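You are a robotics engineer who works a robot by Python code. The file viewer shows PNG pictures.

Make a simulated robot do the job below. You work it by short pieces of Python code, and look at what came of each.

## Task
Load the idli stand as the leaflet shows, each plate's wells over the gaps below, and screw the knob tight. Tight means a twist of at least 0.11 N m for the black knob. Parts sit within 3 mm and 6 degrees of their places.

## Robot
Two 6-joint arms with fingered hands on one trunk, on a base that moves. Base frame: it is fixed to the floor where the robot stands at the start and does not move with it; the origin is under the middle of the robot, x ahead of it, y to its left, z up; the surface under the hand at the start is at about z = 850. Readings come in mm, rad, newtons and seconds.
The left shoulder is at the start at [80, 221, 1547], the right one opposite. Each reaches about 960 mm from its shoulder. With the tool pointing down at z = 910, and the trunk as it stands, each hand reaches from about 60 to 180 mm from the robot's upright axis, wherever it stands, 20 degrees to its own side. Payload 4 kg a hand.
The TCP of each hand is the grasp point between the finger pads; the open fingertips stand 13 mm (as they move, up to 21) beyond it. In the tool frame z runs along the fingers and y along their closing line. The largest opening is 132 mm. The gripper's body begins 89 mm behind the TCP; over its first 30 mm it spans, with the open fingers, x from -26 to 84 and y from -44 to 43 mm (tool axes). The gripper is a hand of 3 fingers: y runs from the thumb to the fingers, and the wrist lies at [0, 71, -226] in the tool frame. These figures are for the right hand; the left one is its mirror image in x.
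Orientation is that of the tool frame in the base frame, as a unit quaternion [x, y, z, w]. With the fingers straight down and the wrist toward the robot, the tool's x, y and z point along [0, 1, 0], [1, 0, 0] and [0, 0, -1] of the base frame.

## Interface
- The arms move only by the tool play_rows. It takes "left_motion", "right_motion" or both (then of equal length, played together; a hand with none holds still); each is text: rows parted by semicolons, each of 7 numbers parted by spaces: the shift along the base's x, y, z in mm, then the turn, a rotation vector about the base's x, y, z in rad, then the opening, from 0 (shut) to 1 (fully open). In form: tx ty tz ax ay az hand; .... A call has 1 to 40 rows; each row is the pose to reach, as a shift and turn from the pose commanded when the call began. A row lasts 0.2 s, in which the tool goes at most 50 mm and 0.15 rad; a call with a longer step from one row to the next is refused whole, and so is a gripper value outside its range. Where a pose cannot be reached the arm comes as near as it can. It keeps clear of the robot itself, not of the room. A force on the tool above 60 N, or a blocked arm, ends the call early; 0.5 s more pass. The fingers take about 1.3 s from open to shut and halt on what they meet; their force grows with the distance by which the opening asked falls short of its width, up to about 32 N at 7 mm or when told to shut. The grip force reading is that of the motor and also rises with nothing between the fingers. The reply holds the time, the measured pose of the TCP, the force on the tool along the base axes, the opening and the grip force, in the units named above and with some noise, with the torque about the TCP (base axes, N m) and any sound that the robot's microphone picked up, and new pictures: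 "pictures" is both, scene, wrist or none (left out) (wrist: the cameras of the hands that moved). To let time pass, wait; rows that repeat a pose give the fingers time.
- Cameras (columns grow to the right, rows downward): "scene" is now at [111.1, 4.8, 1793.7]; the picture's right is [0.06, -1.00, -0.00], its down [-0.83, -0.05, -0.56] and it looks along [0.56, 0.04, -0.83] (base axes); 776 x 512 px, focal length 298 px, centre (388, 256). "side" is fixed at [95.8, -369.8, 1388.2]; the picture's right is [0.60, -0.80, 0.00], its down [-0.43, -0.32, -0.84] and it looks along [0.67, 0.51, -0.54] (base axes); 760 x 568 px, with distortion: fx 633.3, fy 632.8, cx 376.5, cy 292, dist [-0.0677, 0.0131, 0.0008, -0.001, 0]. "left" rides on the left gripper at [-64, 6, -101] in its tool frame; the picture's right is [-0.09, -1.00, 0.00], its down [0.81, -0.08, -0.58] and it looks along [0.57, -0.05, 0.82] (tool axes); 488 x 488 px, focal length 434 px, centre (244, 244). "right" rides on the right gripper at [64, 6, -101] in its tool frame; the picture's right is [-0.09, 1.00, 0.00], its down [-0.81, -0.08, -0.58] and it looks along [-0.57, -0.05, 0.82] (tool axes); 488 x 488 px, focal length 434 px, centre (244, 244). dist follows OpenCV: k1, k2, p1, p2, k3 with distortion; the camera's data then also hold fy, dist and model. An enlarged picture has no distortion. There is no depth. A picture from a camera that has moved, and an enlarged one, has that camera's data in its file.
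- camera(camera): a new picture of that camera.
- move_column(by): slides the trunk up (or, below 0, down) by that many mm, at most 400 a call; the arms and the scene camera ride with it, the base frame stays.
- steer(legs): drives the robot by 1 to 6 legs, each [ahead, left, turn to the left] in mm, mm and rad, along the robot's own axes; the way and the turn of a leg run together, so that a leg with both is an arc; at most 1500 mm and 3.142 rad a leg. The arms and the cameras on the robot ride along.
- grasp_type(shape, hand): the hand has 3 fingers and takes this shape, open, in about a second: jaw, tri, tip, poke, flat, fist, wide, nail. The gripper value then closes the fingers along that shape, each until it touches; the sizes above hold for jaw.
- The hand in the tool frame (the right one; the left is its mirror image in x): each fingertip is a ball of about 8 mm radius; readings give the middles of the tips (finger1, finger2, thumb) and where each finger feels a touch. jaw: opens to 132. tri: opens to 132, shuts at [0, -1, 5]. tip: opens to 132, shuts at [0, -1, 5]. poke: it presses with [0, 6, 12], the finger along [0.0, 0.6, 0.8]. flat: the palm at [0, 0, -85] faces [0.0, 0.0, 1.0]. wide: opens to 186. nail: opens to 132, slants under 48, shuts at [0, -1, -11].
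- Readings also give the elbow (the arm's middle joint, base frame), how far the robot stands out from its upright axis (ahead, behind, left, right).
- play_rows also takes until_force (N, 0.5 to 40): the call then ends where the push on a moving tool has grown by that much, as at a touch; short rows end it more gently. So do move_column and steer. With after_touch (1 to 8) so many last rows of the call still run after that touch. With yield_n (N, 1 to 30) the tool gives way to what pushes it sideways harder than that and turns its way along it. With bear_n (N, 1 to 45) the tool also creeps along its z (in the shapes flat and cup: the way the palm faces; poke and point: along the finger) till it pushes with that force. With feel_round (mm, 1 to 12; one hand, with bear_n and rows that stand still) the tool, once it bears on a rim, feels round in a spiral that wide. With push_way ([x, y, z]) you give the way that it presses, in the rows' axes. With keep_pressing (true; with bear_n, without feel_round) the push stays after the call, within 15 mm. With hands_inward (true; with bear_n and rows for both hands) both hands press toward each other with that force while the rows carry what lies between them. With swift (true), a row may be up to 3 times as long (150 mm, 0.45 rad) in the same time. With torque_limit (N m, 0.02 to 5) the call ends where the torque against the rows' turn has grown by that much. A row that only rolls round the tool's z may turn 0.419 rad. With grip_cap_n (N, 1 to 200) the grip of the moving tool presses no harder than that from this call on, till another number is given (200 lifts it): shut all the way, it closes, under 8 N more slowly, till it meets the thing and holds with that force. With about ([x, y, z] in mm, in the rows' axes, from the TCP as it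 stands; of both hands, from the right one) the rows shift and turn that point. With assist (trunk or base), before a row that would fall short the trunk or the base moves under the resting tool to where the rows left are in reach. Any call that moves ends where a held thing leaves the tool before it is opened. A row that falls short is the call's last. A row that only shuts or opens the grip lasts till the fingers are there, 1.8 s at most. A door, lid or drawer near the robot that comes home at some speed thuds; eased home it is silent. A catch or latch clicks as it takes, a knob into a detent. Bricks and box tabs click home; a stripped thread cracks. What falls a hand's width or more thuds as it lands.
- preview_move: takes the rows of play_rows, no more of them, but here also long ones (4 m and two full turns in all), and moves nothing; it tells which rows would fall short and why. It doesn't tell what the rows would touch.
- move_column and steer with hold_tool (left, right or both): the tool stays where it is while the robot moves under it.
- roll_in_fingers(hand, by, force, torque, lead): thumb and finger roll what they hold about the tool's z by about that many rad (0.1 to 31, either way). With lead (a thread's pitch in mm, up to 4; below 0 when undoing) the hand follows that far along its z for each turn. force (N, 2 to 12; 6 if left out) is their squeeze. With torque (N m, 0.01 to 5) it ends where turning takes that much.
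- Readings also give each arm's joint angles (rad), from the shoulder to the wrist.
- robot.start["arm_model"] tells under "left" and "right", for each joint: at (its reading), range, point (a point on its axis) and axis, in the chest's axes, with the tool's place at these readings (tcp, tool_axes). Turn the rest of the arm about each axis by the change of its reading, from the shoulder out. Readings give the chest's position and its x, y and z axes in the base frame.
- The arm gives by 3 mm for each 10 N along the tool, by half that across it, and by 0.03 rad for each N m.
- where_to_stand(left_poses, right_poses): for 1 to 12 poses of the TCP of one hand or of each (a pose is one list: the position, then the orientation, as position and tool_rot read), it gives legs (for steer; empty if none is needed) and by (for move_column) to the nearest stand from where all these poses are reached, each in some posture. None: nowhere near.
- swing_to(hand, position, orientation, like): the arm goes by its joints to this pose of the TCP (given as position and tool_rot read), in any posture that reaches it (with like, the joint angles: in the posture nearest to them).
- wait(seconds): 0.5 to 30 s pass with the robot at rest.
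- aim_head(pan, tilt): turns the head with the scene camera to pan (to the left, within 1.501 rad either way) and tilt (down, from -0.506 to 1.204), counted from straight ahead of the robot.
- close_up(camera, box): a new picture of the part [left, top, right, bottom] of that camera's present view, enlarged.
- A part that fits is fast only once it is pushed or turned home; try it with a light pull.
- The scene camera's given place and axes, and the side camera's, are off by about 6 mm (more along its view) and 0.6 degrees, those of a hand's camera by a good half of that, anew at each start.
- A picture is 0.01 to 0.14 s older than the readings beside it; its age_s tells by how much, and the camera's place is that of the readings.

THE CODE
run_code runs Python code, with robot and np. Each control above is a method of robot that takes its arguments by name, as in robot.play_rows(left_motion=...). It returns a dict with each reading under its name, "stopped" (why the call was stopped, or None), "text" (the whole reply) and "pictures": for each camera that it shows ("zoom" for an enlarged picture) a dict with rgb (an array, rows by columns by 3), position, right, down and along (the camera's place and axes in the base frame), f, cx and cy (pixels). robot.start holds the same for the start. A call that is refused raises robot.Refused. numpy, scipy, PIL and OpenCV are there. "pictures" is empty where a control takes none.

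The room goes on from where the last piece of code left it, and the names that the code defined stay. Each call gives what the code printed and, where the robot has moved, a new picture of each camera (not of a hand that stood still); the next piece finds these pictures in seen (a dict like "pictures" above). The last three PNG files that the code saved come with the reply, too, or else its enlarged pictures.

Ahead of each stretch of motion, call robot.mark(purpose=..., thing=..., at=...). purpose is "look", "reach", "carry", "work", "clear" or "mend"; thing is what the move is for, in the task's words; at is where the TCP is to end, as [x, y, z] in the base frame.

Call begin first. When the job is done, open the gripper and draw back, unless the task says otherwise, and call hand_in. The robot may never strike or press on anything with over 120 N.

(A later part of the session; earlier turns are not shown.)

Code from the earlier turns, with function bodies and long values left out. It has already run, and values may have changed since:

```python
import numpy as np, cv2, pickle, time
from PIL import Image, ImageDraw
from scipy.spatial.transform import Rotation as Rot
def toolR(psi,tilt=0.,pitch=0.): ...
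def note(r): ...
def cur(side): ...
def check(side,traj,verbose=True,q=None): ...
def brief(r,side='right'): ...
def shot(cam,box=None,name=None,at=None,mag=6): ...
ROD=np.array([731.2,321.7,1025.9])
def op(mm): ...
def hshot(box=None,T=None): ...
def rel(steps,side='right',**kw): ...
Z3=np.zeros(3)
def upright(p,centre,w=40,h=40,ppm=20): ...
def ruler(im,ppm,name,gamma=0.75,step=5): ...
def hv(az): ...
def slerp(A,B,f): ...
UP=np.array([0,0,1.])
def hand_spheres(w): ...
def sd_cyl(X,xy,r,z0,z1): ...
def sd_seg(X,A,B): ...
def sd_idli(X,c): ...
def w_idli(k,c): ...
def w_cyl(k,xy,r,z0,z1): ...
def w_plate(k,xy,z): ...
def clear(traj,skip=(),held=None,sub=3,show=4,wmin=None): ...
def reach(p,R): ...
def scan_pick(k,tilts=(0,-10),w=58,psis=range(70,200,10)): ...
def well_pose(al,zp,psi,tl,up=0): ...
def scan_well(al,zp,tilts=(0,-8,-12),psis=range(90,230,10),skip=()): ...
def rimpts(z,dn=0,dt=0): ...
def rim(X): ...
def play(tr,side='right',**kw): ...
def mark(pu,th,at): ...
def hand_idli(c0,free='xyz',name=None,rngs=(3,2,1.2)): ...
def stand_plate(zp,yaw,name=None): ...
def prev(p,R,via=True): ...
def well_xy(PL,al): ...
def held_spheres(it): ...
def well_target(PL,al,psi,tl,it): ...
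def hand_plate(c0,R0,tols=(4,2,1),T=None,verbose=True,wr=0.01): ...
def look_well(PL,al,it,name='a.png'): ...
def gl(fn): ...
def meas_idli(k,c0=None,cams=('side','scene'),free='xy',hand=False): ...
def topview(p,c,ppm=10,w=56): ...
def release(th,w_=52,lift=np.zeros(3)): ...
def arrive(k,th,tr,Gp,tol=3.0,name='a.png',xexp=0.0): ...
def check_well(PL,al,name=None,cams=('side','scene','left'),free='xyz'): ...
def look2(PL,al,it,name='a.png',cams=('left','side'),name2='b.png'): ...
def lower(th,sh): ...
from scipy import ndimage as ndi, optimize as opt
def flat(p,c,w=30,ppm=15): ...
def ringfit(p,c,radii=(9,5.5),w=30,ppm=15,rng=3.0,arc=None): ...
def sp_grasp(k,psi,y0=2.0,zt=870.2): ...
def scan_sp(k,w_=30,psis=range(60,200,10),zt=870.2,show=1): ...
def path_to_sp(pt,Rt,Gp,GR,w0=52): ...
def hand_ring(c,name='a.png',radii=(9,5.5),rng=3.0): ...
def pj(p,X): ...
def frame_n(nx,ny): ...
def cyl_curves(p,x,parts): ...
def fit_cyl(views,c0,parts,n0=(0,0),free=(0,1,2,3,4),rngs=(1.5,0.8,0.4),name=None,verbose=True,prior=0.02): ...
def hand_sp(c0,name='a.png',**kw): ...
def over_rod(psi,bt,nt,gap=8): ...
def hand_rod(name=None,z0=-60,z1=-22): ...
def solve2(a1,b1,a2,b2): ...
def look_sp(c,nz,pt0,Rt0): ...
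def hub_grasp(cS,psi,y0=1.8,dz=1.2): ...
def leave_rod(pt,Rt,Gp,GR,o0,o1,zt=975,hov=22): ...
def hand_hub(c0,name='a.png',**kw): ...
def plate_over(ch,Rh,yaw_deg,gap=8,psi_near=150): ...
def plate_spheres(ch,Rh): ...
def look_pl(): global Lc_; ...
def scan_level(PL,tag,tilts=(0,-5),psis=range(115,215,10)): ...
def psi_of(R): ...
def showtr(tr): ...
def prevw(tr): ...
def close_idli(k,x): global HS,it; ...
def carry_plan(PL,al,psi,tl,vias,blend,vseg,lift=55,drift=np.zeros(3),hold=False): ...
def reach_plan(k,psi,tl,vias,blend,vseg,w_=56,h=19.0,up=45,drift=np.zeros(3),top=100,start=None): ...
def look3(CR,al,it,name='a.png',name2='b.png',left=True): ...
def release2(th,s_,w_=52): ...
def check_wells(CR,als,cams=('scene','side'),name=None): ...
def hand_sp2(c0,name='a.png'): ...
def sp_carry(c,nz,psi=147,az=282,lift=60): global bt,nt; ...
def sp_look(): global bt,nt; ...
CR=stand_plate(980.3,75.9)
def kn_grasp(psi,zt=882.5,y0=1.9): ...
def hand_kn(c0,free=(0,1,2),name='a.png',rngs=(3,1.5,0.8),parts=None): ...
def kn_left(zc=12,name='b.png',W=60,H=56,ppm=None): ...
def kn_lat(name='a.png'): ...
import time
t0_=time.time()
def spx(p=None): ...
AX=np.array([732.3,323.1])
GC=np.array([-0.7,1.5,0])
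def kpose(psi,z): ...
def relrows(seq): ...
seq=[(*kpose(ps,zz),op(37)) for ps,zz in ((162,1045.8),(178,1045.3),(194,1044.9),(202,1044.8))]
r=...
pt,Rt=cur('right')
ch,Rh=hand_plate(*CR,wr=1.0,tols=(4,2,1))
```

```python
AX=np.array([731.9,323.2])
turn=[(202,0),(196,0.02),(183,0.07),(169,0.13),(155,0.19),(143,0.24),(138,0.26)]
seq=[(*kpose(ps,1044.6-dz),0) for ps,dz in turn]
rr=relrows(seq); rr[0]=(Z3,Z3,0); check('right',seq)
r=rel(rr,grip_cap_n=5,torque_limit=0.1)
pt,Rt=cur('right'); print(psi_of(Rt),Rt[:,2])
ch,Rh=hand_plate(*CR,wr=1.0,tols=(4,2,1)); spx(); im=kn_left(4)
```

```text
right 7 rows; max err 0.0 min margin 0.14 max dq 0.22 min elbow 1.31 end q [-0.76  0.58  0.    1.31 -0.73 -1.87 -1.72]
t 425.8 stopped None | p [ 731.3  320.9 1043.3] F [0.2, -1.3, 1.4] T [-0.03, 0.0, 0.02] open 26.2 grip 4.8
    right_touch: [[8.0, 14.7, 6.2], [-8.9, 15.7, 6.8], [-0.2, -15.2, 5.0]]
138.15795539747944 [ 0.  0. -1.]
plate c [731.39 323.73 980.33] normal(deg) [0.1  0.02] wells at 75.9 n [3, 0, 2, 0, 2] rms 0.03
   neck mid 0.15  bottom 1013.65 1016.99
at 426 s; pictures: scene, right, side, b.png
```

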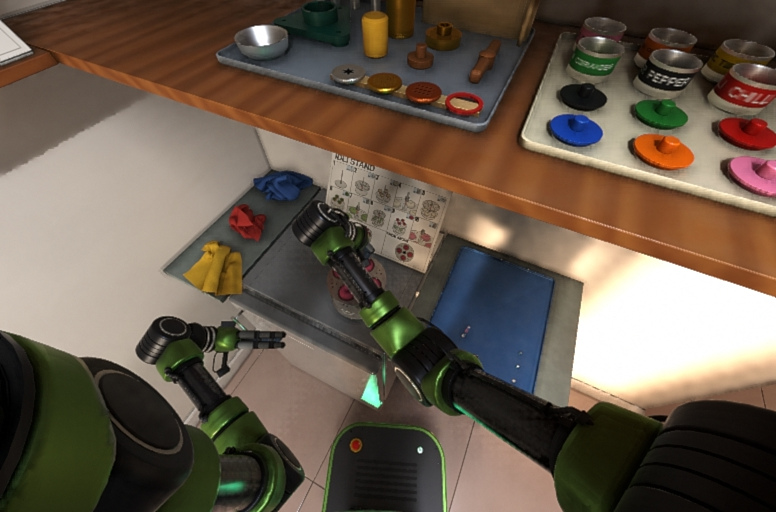

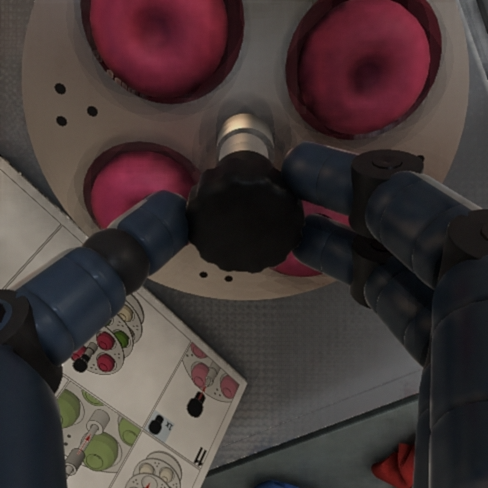

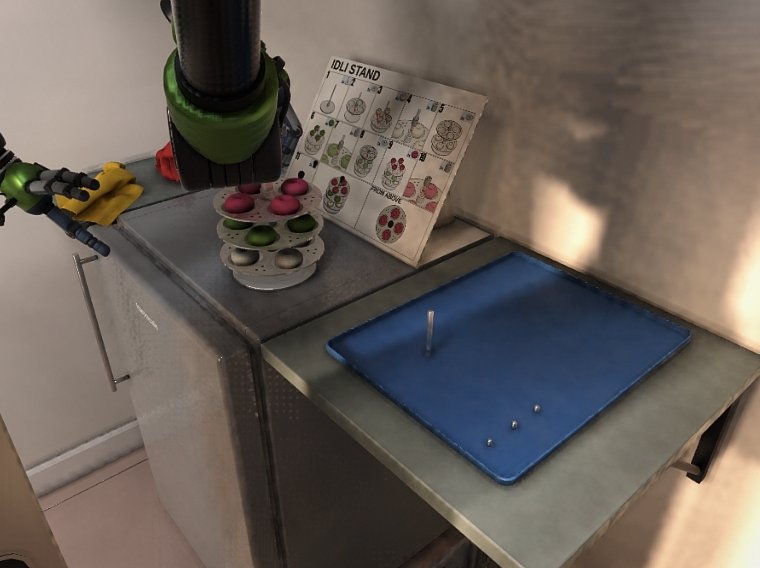

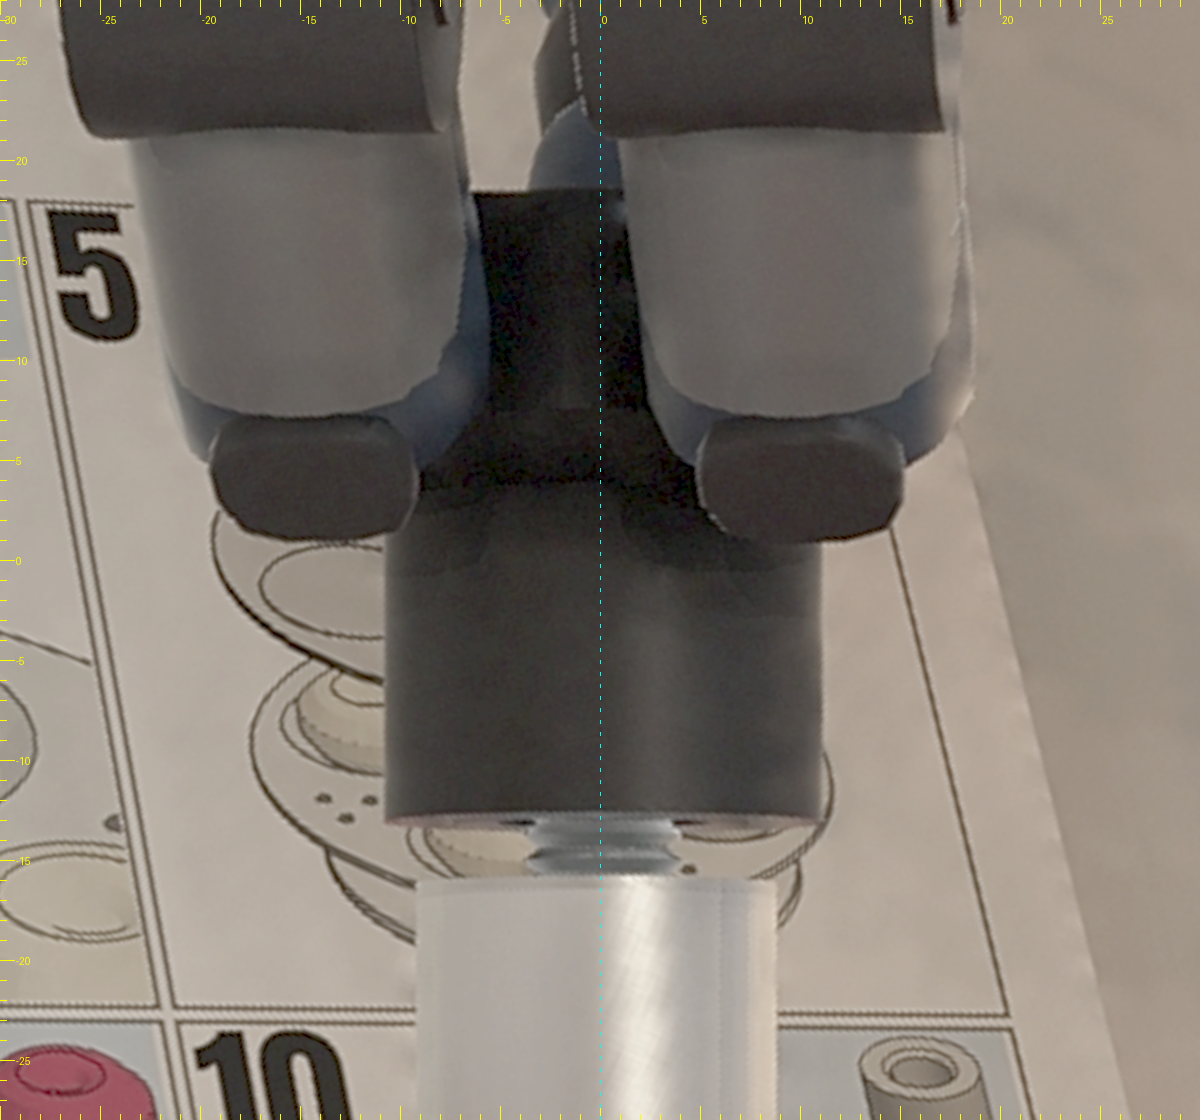

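```python
def back(zt,p0=138,p1=202,w=37):
    pss=p0+(p1-p0)*np.array([0.12,0.45,0.8,1.0]); seq=[(*kpose(ps,zt),op(w)) for ps in pss]
    rr=[(Z3,Z3,op(w))]+relrows(seq); return rel(rr)
def stroke(zt,cap=5,lim=0.1,p0=202,p1=138):
    fr=np.array([0.1,0.3,0.52,0.74,0.92,1.0]); seq=[(*kpose(p0+(p1-p0)*f,zt-f*abs(p1-p0)/360*1.5),0) for f in fr]
    rr=[(Z3,Z3,0)]+relrows(seq); return rel(rr,grip_cap_n=cap,torque_limit=lim)
def yaw_of(R): return np.rad2deg(np.arctan2(R[1,0],R[0,0]))
zt=1044.5; LOG=[]
for i in range(8):
    mark('work','black knob',kpose(138,zt-0.27)[0])
    r=back(zt); r=stroke(zt); zt-=0.267
    ch,Rh=hand_plate(*CR,wr=1.0,tols=(4,2,1)); m,zb=spx()
    F=np.array(r['right_wrist_force']); LOG.append((r['time_s'],m,zb,*F,yaw_of(Rh)))
    if r['stopped'] or np.hypot(*F[:2])>4 or abs(m)>1.0 or abs(yaw_of(Rh)-76)>1.5: print('STOP'); break
im=kn_left(4)
```

```text
t 428.1 stopped None | p [ 734.   324.4 1045.4] F [0.1, 0.2, -0.6] T [0.01, -0.02, -0.01] open 36.2 grip 0.0
t 430.7 stopped None | p [ 733.6  320.5 1044.8] F [0.6, 0.4, 2.8] T [0.01, 0.0, 0.04] open 26.9 grip 4.7
    right_touch: [[8.1, 15.5, 6.4], [-8.2, 14.6, 5.9], [0.4, -15.0, 4.1]]
plate c [732.91 322.27 981.04] normal(deg) [0.03 0.01] wells at 76.0 n [3, 0, 2, 0, 2] rms 0.01
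   neck mid 0.08  bottom 1016.20 1016.17
t 433.0 stopped None | p [ 731.9  325.  1045.2] F [0.2, -0.2, -0.2] T [0.0, 0.01, 0.03] open 36.5 grip 0.0
t 435.6 stopped None | p [ 732.6  320.9 1043.5] F [1.5, 3.6, 2.3] T [0.03, 0.03, 0.01] open 26.5 grip 5.2
    right_touch: [[7.9, 16.2, 6.3], [-8.5, 15.7, 5.7], [-0.2, -14.8, 4.1]]
plate c [731.7  322.83 981.19] normal(deg) [0.25 0.08] wells at 76.0 n [3, 0, 2, 0, 2] rms 0.02
   neck mid -0.30  bottom 1013.51 1016.57
t 438.1 stopped None | p [ 733.7  322.7 1042.4] F [-0.6, 0.0, 0.6] T [-0.04, 0.0, 0.0] open 36.4 grip 0.0
t 440.7 stopped None | p [ 732.   321.8 1043.4] F [-0.1, -1.0, 0.6] T [0.03, 0.0, 0.02] open 26.0 grip 5.2
    right_touch: [[8.5, 15.4, 6.3], [-8.6, 16.1, 5.7], [1.0, -14.9, 5.0]]
plate c [731.25 323.64 981.18] normal(deg) [0.22 0.09] wells at 75.9 n [3, 0, 2, 0, 2] rms 0.02
   neck mid -0.38  bottom 1015.96 1016.34
t 443.0 stopped None | p [ 734.7  323.2 1044. ] F [0.2, 0.4, 0.1] T [0.02, -0.02, -0.03] open 35.8 grip 0.0
t 445.6 stopped None | p [ 732.3  321.5 1044.6] F [1.7, -0.5, 0.5] T [-0.01, -0.03, 0.01] open 25.4 grip 4.7
    right_touch: [[7.9, 15.1, 6.1], [-8.4, 15.4, 6.6], [0.1, -15.1, 5.4]]
plate c [732.24 323.48 981.7 ] normal(deg) [0.21 0.03] wells at 75.9 n [3, 0, 2, 0, 2] rms 0.02
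   neck mid 0.45  bottom 1013.99 1015.59
t 447.9 stopped None | p [ 733.2  324.2 1042.5] F [-0.6, -0.1, 0.3] T [0.01, 0.0, 0.04] open 37.0 grip 0.1
t 450.5 stopped None | p [ 733.2  321.7 1042.2] F [0.2, 2.1, 0.0] T [0.04, 0.02, 0.01] open 26.0 grip 5.3
    right_touch: [[8.9, 16.5, 5.8], [-8.0, 16.0, 6.0], [0.3, -15.3, 4.9]]
plate c [732.72 323.66 979.93] normal(deg) [-0.25 -0.11] wells at 76.1 n [3, 1, 2, 0, 2] rms 0.19
   neck mid 0.07  bottom 1015.56 1015.55
t 452.8 stopped None | p [ 733.1  322.1 1043.8] F [-0.1, -0.2, 0.5] T [-0.02, 0.01, -0.02] open 36.4 grip 0.0
t 455.5 stopped None | p [ 731.7  320.8 1043.8] F [-2.9, -0.4, 2.3] T [0.0, 0.0, 0.04] open 24.5 grip 4.9
    right_touch: [[7.6, 15.0, 6.1], [-8.4, 14.8, 5.9], [0.1, -15.3, 5.3]]
plate c [731.59 322.65 980.78] normal(deg) [0.06 0.02] wells at 75.9 n [3, 0, 2, 0, 2] rms 0.01
   neck mid -0.16  bottom 1015.19 1015.13
t 458.6 stopped None | p [ 733.   323.  1040.8] F [-0.7, 0.0, -0.2] T [-0.01, 0.0, 0.02] open 36.3 grip 0.1
t 461.2 stopped None | p [ 733.9  321.  1042.2] F [-1.0, -2.4, -3.3] T [0.02, 0.03, 0.02] open 23.4 grip 4.7
    right_touch: [[9.0, 15.5, 7.3], [-8.6, 15.5, 5.5], [1.0, -15.2, 3.9]]
plate c [732.33 322.78 980.46] normal(deg) [0.11 0.04] wells at 75.9 n [3, 0, 2, 0, 2] rms 0.02
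   neck mid 0.06  bottom 1015.11 1015.10
t 463.7 stopped None | p [ 731.9  323.2 1044.8] F [-0.1, -0.5, 0.6] T [-0.01, 0.0, -0.04] open 37.8 grip 0.2
t 466.1 stopped None | p [ 732.6  322.2 1043.7] F [-0.2, -1.3, 5.4] T [0.02, 0.06, 0.01] open 27.0 grip 5.0
    right_touch: [[8.2, 15.9, 6.0], [-8.2, 14.6, 5.9], [-0.7, -15.1, 4.3]]
plate c [731.02 323.03 981.26] normal(deg) [0.29 0.06] wells at 75.8 n [3, 0, 2, 0, 2] rms 0.01
   neck mid -0.08  bottom 1014.89 1014.87
at 466 s; pictures: scene, side, b.png
```

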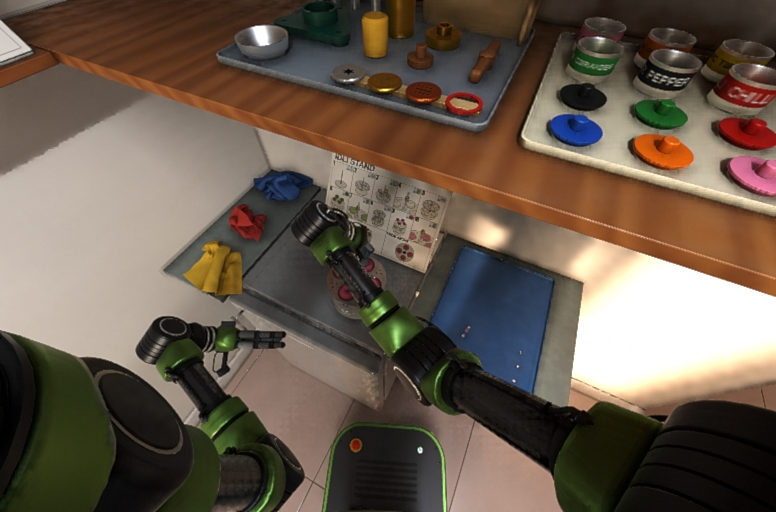

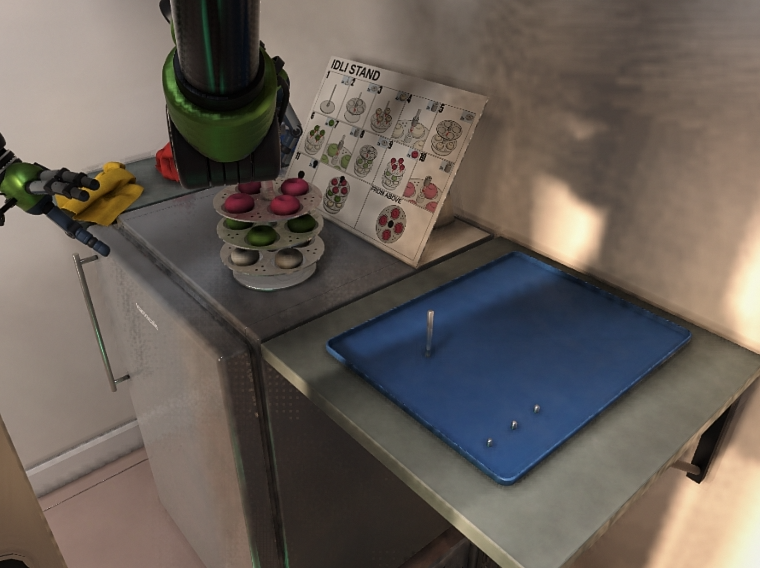

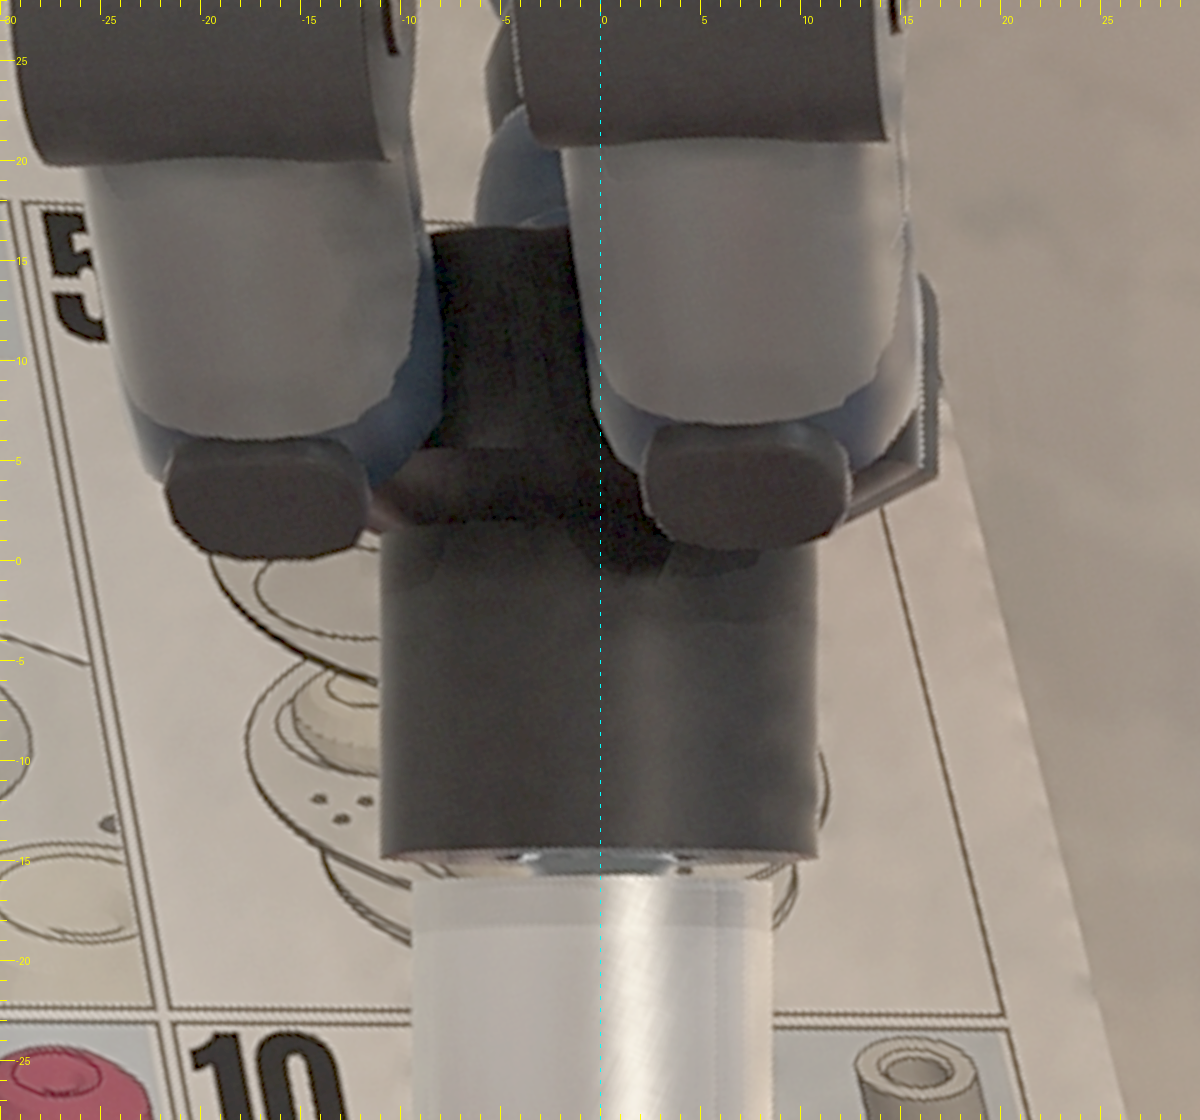

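```python
def nomrows(start,seq,corr=np.zeros(3),rc=np.zeros(3)):
    p0,R0=start; return [(p-p0+corr,(Rot.from_rotvec(rc)*Rot.from_matrix(R@R0.T)).as_rotvec(),o) for p,R,o in seq]
def back(zt,p1=202,w=37,gain=0.45):
    pt,Rt=cur('right'); p0=psi_of(Rt); st=kpose(p0,zt)
    pss=p0+(p1-p0)*np.array([0.12,0.45,0.8,1.0]); seq=[(*kpose(ps,zt),op(w)) for ps in pss]
    rc=Rot.from_matrix(st[1]@Rt.T).as_rotvec()*gain
    rr=[(Z3,Z3,op(w))]+nomrows(st,seq,(st[0]-pt)*gain,rc); return rel(rr)
def stroke(zt,cap=5,lim=0.1,p0=202,p1=138,fr=(0.1,0.3,0.52,0.74,0.92,1.0),**kw):
    seq=[(*kpose(p0+(p1-p0)*f,zt-f*abs(p1-p0)/360*1.4),0) for f in fr]
    rr=[(Z3,Z3,0)]+nomrows(kpose(p0,zt),seq); return rel(rr,grip_cap_n=cap,torque_limit=lim,**kw)
print(zt)
for i in range(5):
    mark('work','black knob',kpose(138,zt-0.25)[0])
    r=back(zt); r=stroke(zt,lim=0.09,fr=(0.08,0.22,0.36,0.5,0.64,0.78,0.92,1.0) if i>=2 else (0.1,0.3,0.52,0.74,0.92,1.0)); zt-=0.24
    ch,Rh=hand_plate(*CR,wr=1.0,tols=(4,2,1))
    F=np.array(r['right_wrist_force']); print('   psi',psi_of(cur('right')[1]))
    if r['stopped'] or np.hypot(*F[:2])>4.5 or abs(yaw_of(Rh)-76)>1.0 or r['right_torque'][2]>0.08: print('STOP'); break
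im=kn_left(4)
```

```text
1042.3639999999996
t 469.2 stopped None | p [ 734.5  325.8 1041.6] F [-0.7, 0.6, 1.0] T [0.0, -0.02, -0.01] open 37.3 grip 0.0
t 472.1 stopped None | p [ 735.5  322.4 1041.2] F [1.5, -3.0, 0.6] T [-0.04, -0.04, 0.06] open 27.4 grip 4.7
    right_touch: [[9.2, 18.3, 6.5], [-8.2, 15.5, 5.0], [0.1, -12.9, 4.6]]
plate c [732.47 324.12 980.34] normal(deg) [0.03 0.01] wells at 76.0 n [3, 0, 2, 1, 2] rms 0.02
   psi 137.90142950771838
t 474.4 stopped None | p [ 732.6  324.2 1042. ] F [-0.3, 0.0, 0.1] T [0.02, 0.0, 0.0] open 35.5 grip 0.1
t 476.8 stopped None | p [ 732.8  322.  1042.1] F [0.5, -1.3, 0.3] T [0.0, -0.03, 0.01] open 25.8 grip 4.9
    right_touch: [[8.1, 16.7, 7.1], [-7.8, 15.7, 6.4], [-0.1, -14.9, 5.2]]
plate c [731.69 323.44 982.24] normal(deg) [0.46 0.13] wells at 75.9 n [3, 0, 2, 0, 2] rms 0.02
   psi 138.2622747052264
t 479.2 stopped None | p [ 732.4  323.5 1041.6] F [0.9, -0.5, 0.3] T [0.01, 0.02, 0.02] open 36.5 grip 0.0
t 482.2 stopped None | p [ 732.9  321.9 1040.9] F [1.6, -3.0, 0.2] T [-0.03, 0.0, 0.01] open 24.3 grip 4.6
    right_touch: [[9.2, 16.0, 6.2], [-7.3, 15.9, 6.5], [0.7, -15.6, 4.9]]
plate c [732.   323.2  980.27] normal(deg) [ 0.1  -0.02] wells at 75.9 n [3, 1, 2, 0, 2] rms 0.29
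   psi 137.79691327723054
t 484.7 stopped None | p [ 732.6  324.2 1041.7] F [0.2, 0.7, -0.5] T [-0.03, 0.01, -0.02] open 37.2 grip 0.1
t 487.7 stopped None | p [ 732.7  322.1 1040.3] F [0.0, -1.2, 0.9] T [-0.02, -0.03, -0.01] open 26.2 grip 5.4
    right_touch: [[7.7, 15.6, 6.2], [-7.6, 14.3, 6.3], [-0.1, -16.3, 5.2]]
plate c [731.71 323.13 980.24] normal(deg) [0.32 0.14] wells at 76.0 n [3, 0, 2, 0, 2] rms 0.02
   psi 138.2626348783714
t 490.0 stopped None | p [ 732.9  323.7 1041.8] F [-0.6, -0.1, -0.2] T [0.03, 0.02, -0.01] open 35.9 grip 0.0
t 493.0 stopped None | p [ 732.5  323.1 1041.2] F [0.0, -0.8, 0.7] T [-0.02, 0.01, 0.06] open 26.5 grip 4.7
    right_touch: [[8.8, 16.2, 6.1], [-8.2, 14.9, 5.6], [1.6, -15.6, 4.1]]
plate c [731.73 324.57 980.29] normal(deg) [ 0.11 -0.06] wells at 75.8 n [3, 1, 2, 0, 2] rms 0.14
   psi 137.6459060637463
at 493 s; pictures: scene, side, b.png
```

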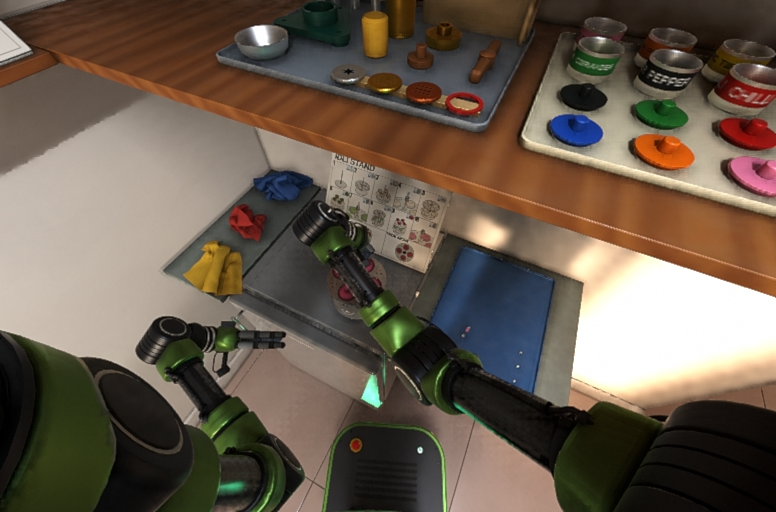

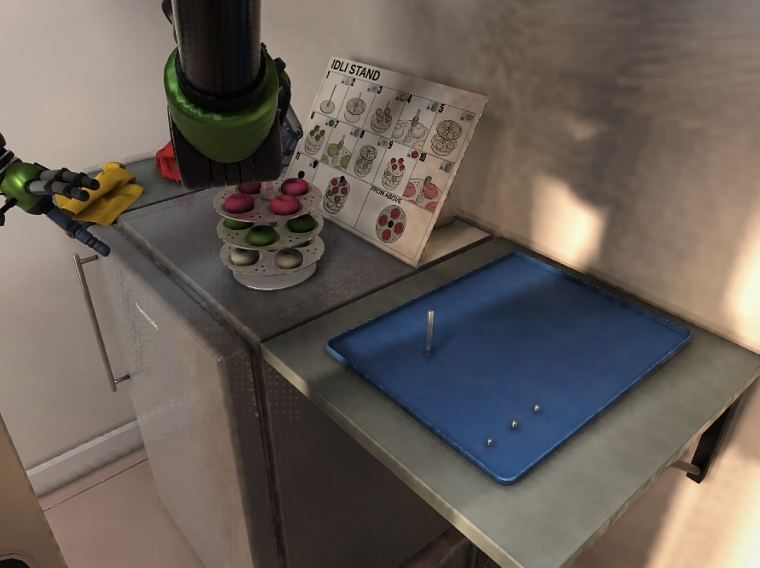

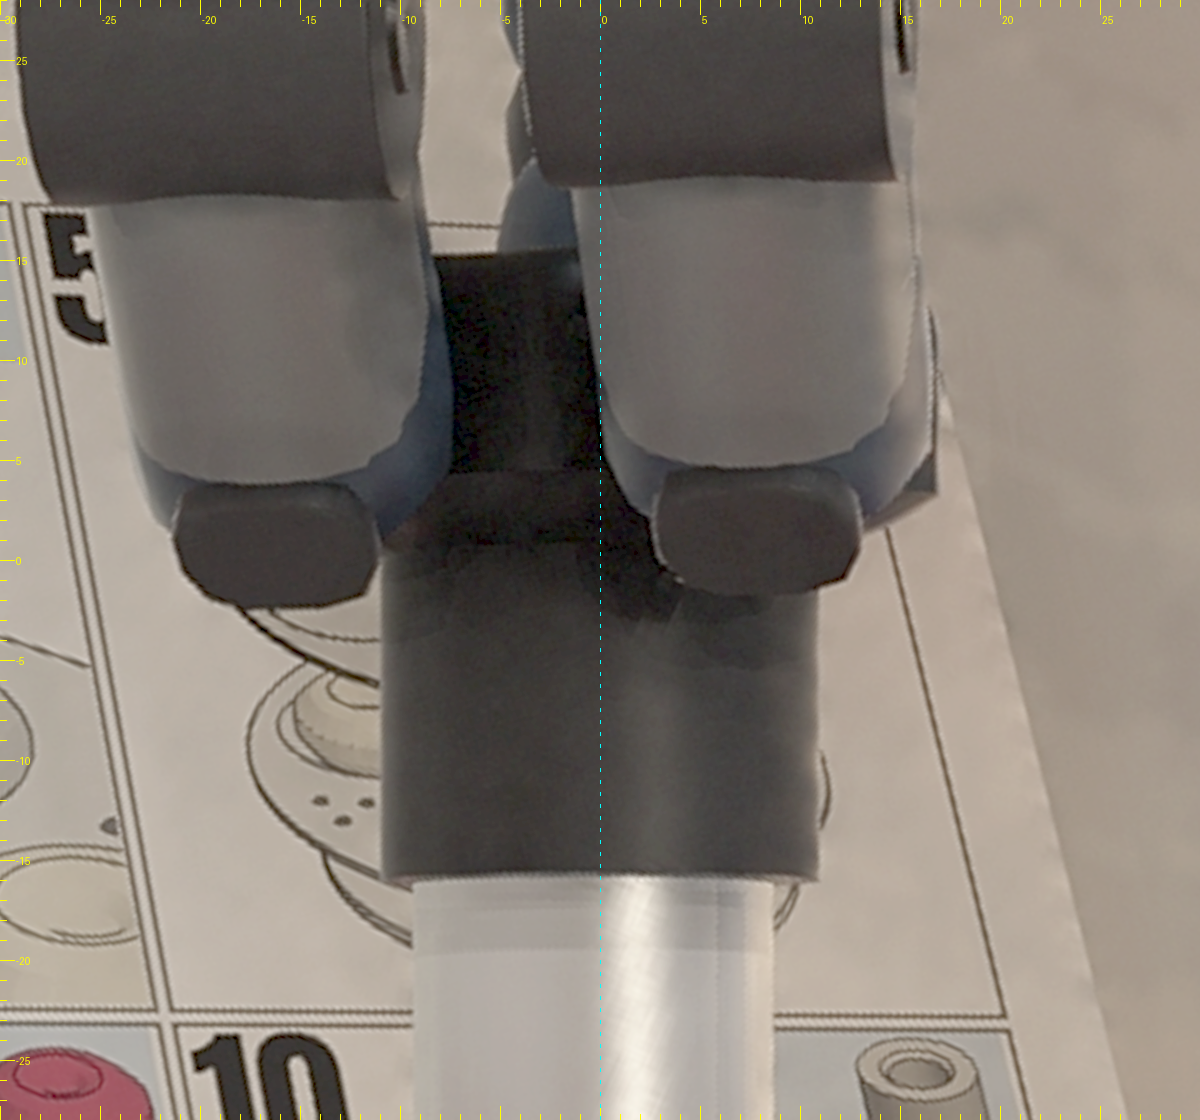

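```python
def tq(N=12):
    A=[]
    for i in range(N):
        q=robot.close_up(camera='right',box=[200,200,260,260])
        if 'right_torque' not in q: print([k for k in q]); return
        A.append(np.r_[q['right_torque'],q['right_wrist_force'],q['time_s']])
    A=np.array(A); print('   torque mean',np.round(A[:,:3].mean(0),3),'sd',np.round(A[:,:3].std(0),3),'F',np.round(A[:,3:6].mean(0),2),'t',A[0,6],A[-1,6]); return A[:,2].mean()
tq()
z=shot('left',at=ROD+UP*-12,mag=10); im,_=upright(z,ROD+UP*-12,36,16); ruler(np.clip(255*(np.asarray(im)/255.)**0.65,0,255).astype(np.uint8),20,'b.png')
```

```text
['stopped', 'text', '8.13 times; it has an f, cx and cy of its own', 'pictures']
at 493 s; pictures: b.png
```

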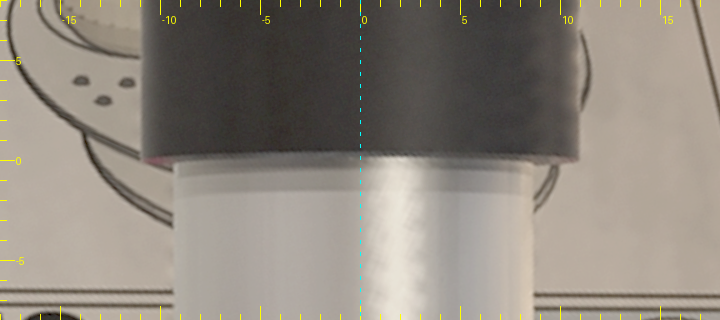

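```python
def tq(N=12):
    A=[]
    for i in range(N):
        q=robot.camera(camera='right')
        if 'right_torque' not in q: print([k for k in q], q['text'][:300]); return
        A.append(np.r_[q['right_torque'],q['right_wrist_force'],q['time_s']])
    A=np.array(A); print('   torque mean',np.round(A[:,:3].mean(0),3),'sd',np.round(A[:,:3].std(0),3),'F',np.round(A[:,3:6].mean(0),2),'t',A[0,6],A[-1,6]); return A[:,2].mean()
tq()
```

```text
['stopped', 'text', 'taken', 'pictures'] taken
at 493 s; pictures: none, as the robot has not moved
```

```python
mark('work','black knob',kpose(170,zt)[0])
r=back(zt,p1=200)
r=stroke(zt,cap=8,lim=0.15,p0=200,p1=180,fr=(0.2,0.4,0.6,0.8,1.0))
print('   psi',psi_of(cur('right')[1])); ch,Rh=hand_plate(*CR,wr=1.0,tols=(4,2,1))
print(r['text'][-200:])
```

```text
t 495.3 stopped None | p [ 733.5  324.7 1041.8] F [0.8, 0.3, 0.4] T [0.0, 0.03, 0.01] open 36.8 grip 0.0
t 497.6 stopped None | p [ 734.   322.4 1041.5] F [-1.2, -0.5, 0.8] T [-0.02, 0.08, 0.03] open 25.3 grip 8.6
    right_touch: [[8.5, 17.5, 5.9], [-8.7, 16.8, 6.2], [-0.4, -14.0, 4.6]]
   psi 180.24272101245077
plate c [731.2  323.23 980.31] normal(deg) [0.02 0.02] wells at 76.0 n [1, 2, 0, 0, 0] rms 0.01
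0, 290.0, 543.0, 320.0]
chest position: [224.9, 114.7, 1489.9]
chest axes: [[0.9863, 0.1652, -0.0015], [-0.1652, 0.9863, -0.0011], [0.0013, 0.0013, 1.0]]
head pan, tilt: [0.063, 0.976]
stops so far: 1
at 498 s; pictures: scene, right, side, 1595_zoom.png, 1596_zoom.png, 1597_zoom.png
```

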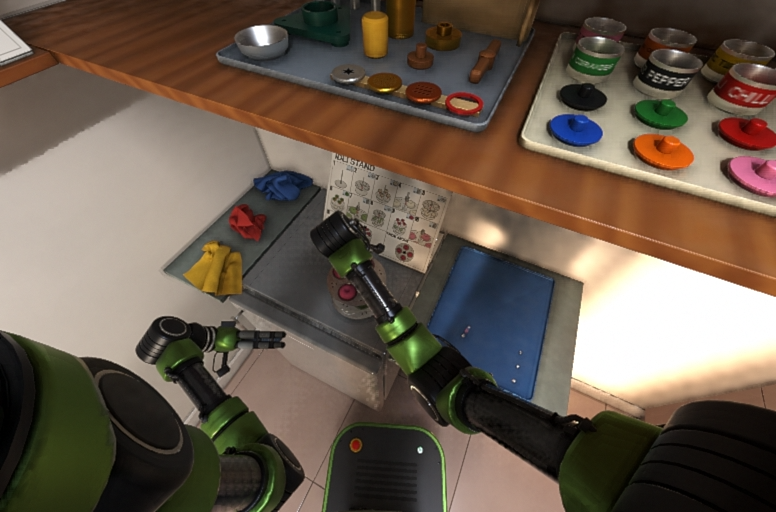

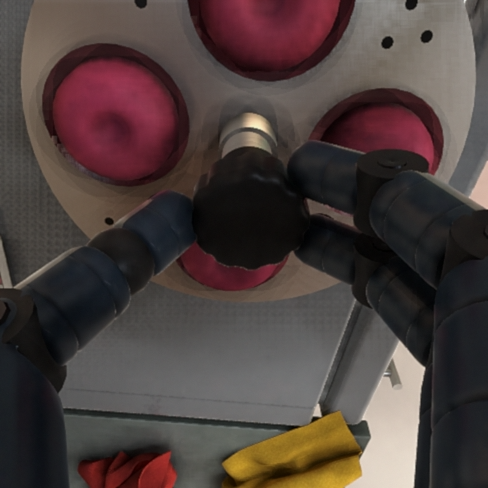

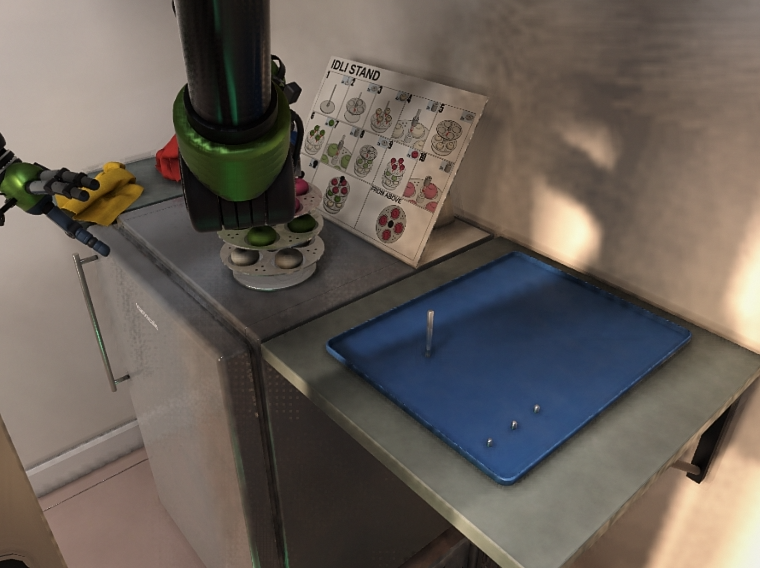

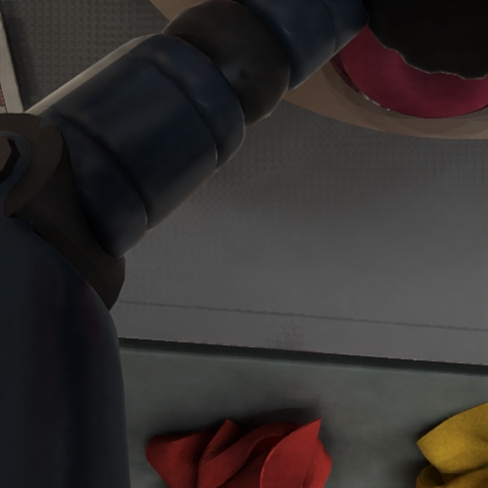

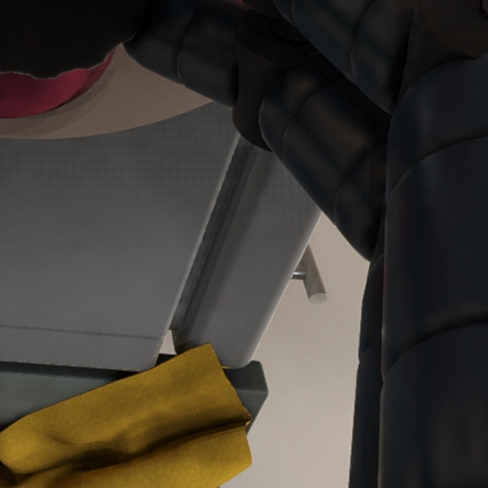

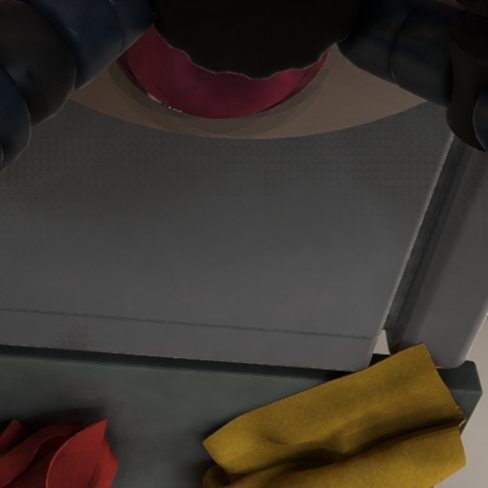

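```python
def turn_on(p0,p1,lim,nrow=5,**kw):
    fr=np.arange(1,nrow+1)/nrow
    seq=[(*kpose(p0+(p1-p0)*f,zt-f*abs(p1-p0)/360*1.4),0) for f in fr]
    return rel(nomrows(kpose(p0,zt),seq),torque_limit=lim,**kw)
def lobes():
    pt,Rt=cur('right'); z=hshot([170,130,330,290]); g=ndi.gaussian_filter(np.asarray(z['rgb']).astype(float).sum(2),1.0)
    return z
za=lobes()
for p0,p1 in ((180,159),(159,138)):
    r=turn_on(p0,p1,0.14); print('   psi',psi_of(cur('right')[1])); ch,Rh=hand_plate(*CR,wr=1.0,tols=(4,2,1))
    if r['stopped'] or r['right_torque'][2]>0.09 or abs(yaw_of(Rh)-76)>1.0: print('STOP'); break
zb_=lobes()
gam=lambda z:np.clip(255*(np.asarray(z['rgb'])/255.)**0.55,0,255).astype(np.uint8)
Image.fromarray(np.hstack([gam(za),gam(zb_)])).save('a.png')
```

```text
t 499.1 stopped None | p [ 733.2  322.1 1042. ] F [2.2, -0.6, 2.0] T [0.01, 0.05, 0.02] open 26.0 grip 7.9
    right_touch: [[7.4, 16.0, 5.7], [-8.1, 16.4, 6.2], [0.2, -15.4, 5.3]]
   psi 159.12827567840566
plate c [731.93 323.68 981.27] normal(deg) [0.03 0.05] wells at 76.1 n [3, 0, 1, 0, 1] rms 0.01
t 500.8 stopped None | p [ 733.2  321.6 1042. ] F [0.3, -1.0, 0.1] T [0.02, 0.01, 0.01] open 27.2 grip 5.2
    right_touch: [[8.0, 16.3, 5.9], [-7.7, 16.5, 5.3], [-0.1, -15.5, 3.7]]
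   psi 138.30817374991068
plate c [732.28 323.58 981.12] normal(deg) [ 0.01 -0.05] wells at 75.9 n [3, 0, 2, 0, 2] rms 0.01
at 501 s; pictures: scene, right, side, a.png
```

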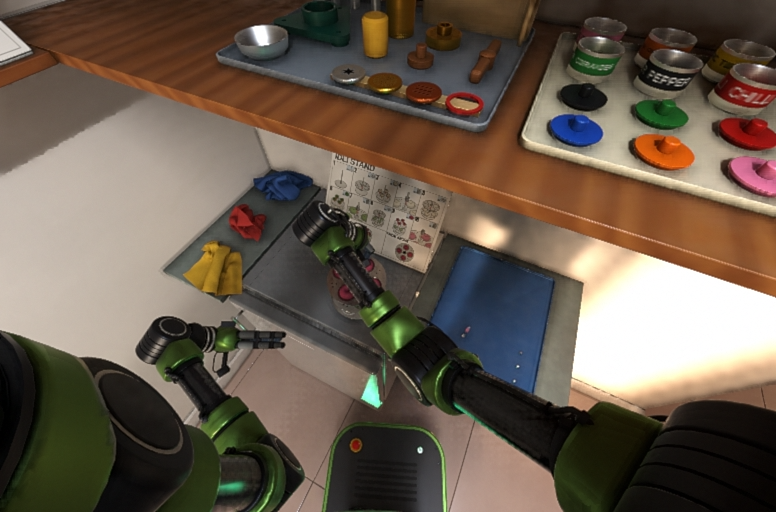

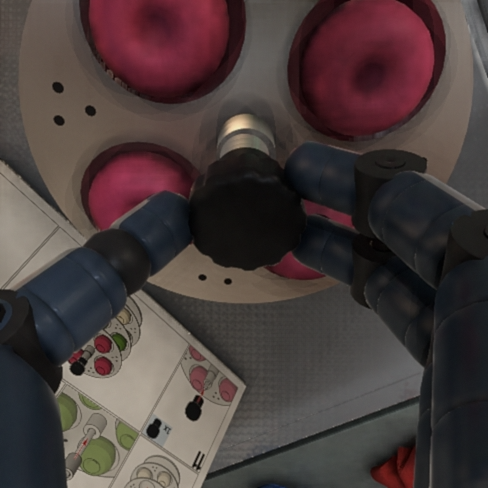

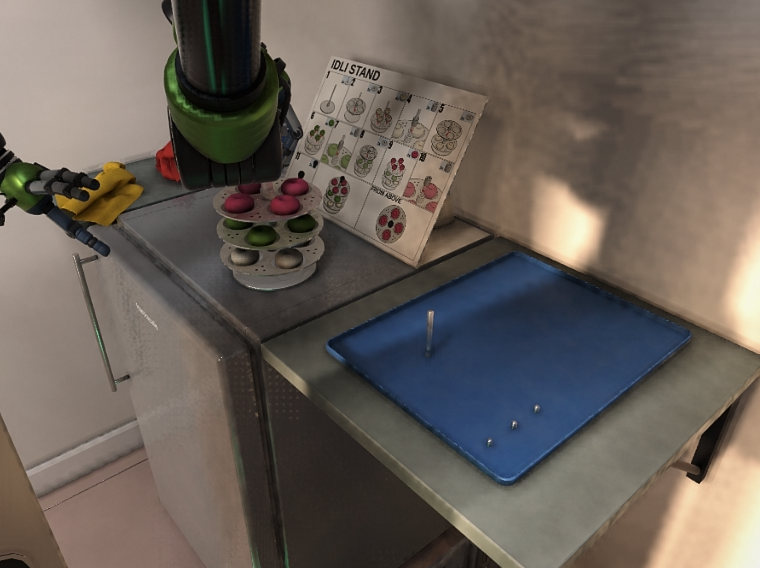

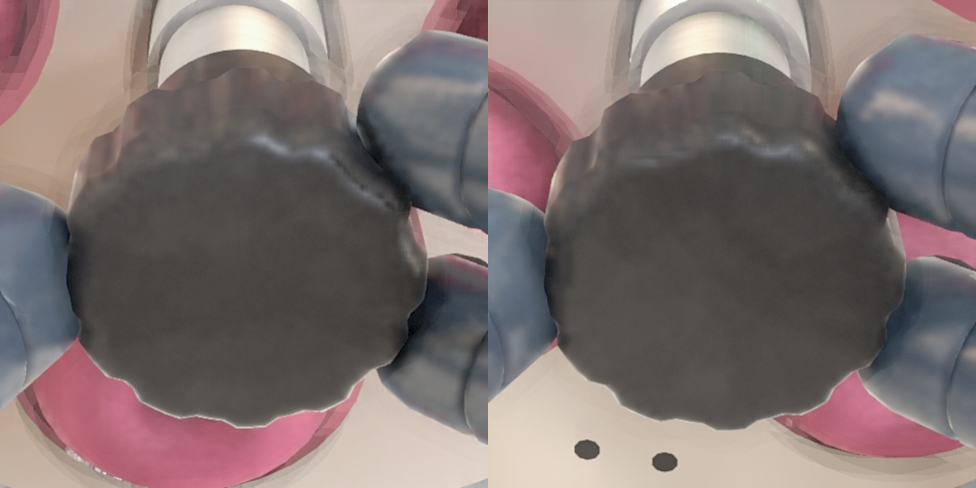

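```python
def seatpic(name='b.png'):
    z=shot('left',at=ROD+UP*-12,mag=6); im,_=upright(z,ROD+UP*-14,40,44); ruler(np.clip(255*(np.asarray(im)/255.)**0.65,0,255).astype(np.uint8),20,name)
seatpic('a.png')
zt-=0.2
mark('work','black knob',kpose(170,zt)[0])
r=back(zt,p1=200)
r=stroke(zt,cap=8,lim=0.14,p0=200,p1=180,fr=(0.2,0.4,0.6,0.8,1.0))
for p0,p1 in ((180,159),(159,138),(None,None)):
    print('   psi',psi_of(cur('right')[1])); ch,Rh=hand_plate(*CR,wr=1.0,tols=(4,2,1))
    if r['stopped'] or r['right_torque'][2]>0.08 or abs(yaw_of(Rh)-76)>1.0: print('STOP'); break
    if p0: r=turn_on(p0,p1,0.14)
seatpic('b.png')
```

```text
t 503.1 stopped None | p [ 732.5  323.6 1040.5] F [0.3, -1.0, 0.0] T [0.0, -0.01, -0.03] open 36.4 grip 0.0
t 505.6 stopped None | p [ 733.5  322.3 1040.7] F [-0.4, -0.7, 0.2] T [-0.03, 0.04, 0.05] open 27.3 grip 7.5
    right_touch: [[9.1, 16.0, 6.1], [-9.5, 15.6, 6.6], [-1.5, -15.4, 5.1]]
   psi 179.83843450974695
plate c [732.09 323.4  981.5 ] normal(deg) [0.11 0.07] wells at 75.5 n [1, 2, 0, 0, 0] rms 0.01
t 507.1 stopped None | p [ 733.4  321.9 1040.8] F [-1.4, -0.7, 0.1] T [0.01, -0.01, 0.06] open 26.6 grip 8.3
    right_touch: [[9.2, 16.2, 6.8], [-8.7, 15.8, 6.2], [-0.4, -15.6, 4.2]]
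   psi 158.90466375478965
plate c [732.16 323.64 981.08] normal(deg) [ 0.   -0.09] wells at 75.1 n [3, 0, 1, 0, 1] rms 0.01
t 508.6 stopped None | p [ 731.7  323.  1039.9] F [0.9, -2.7, -0.1] T [-0.04, 0.0, 0.06] open 27.0 grip 8.1
    right_touch: [[7.8, 16.2, 5.5], [-9.9, 15.8, 5.5], [-1.5, -16.1, 4.4]]
   psi 137.90238397020548
plate c [731.42 324.78 980.31] normal(deg) [-0.02 -0.13] wells at 74.9 n [3, 0, 2, 0, 2] rms 0.01
STOP
at 509 s; pictures: scene, side, a.png, b.png
```

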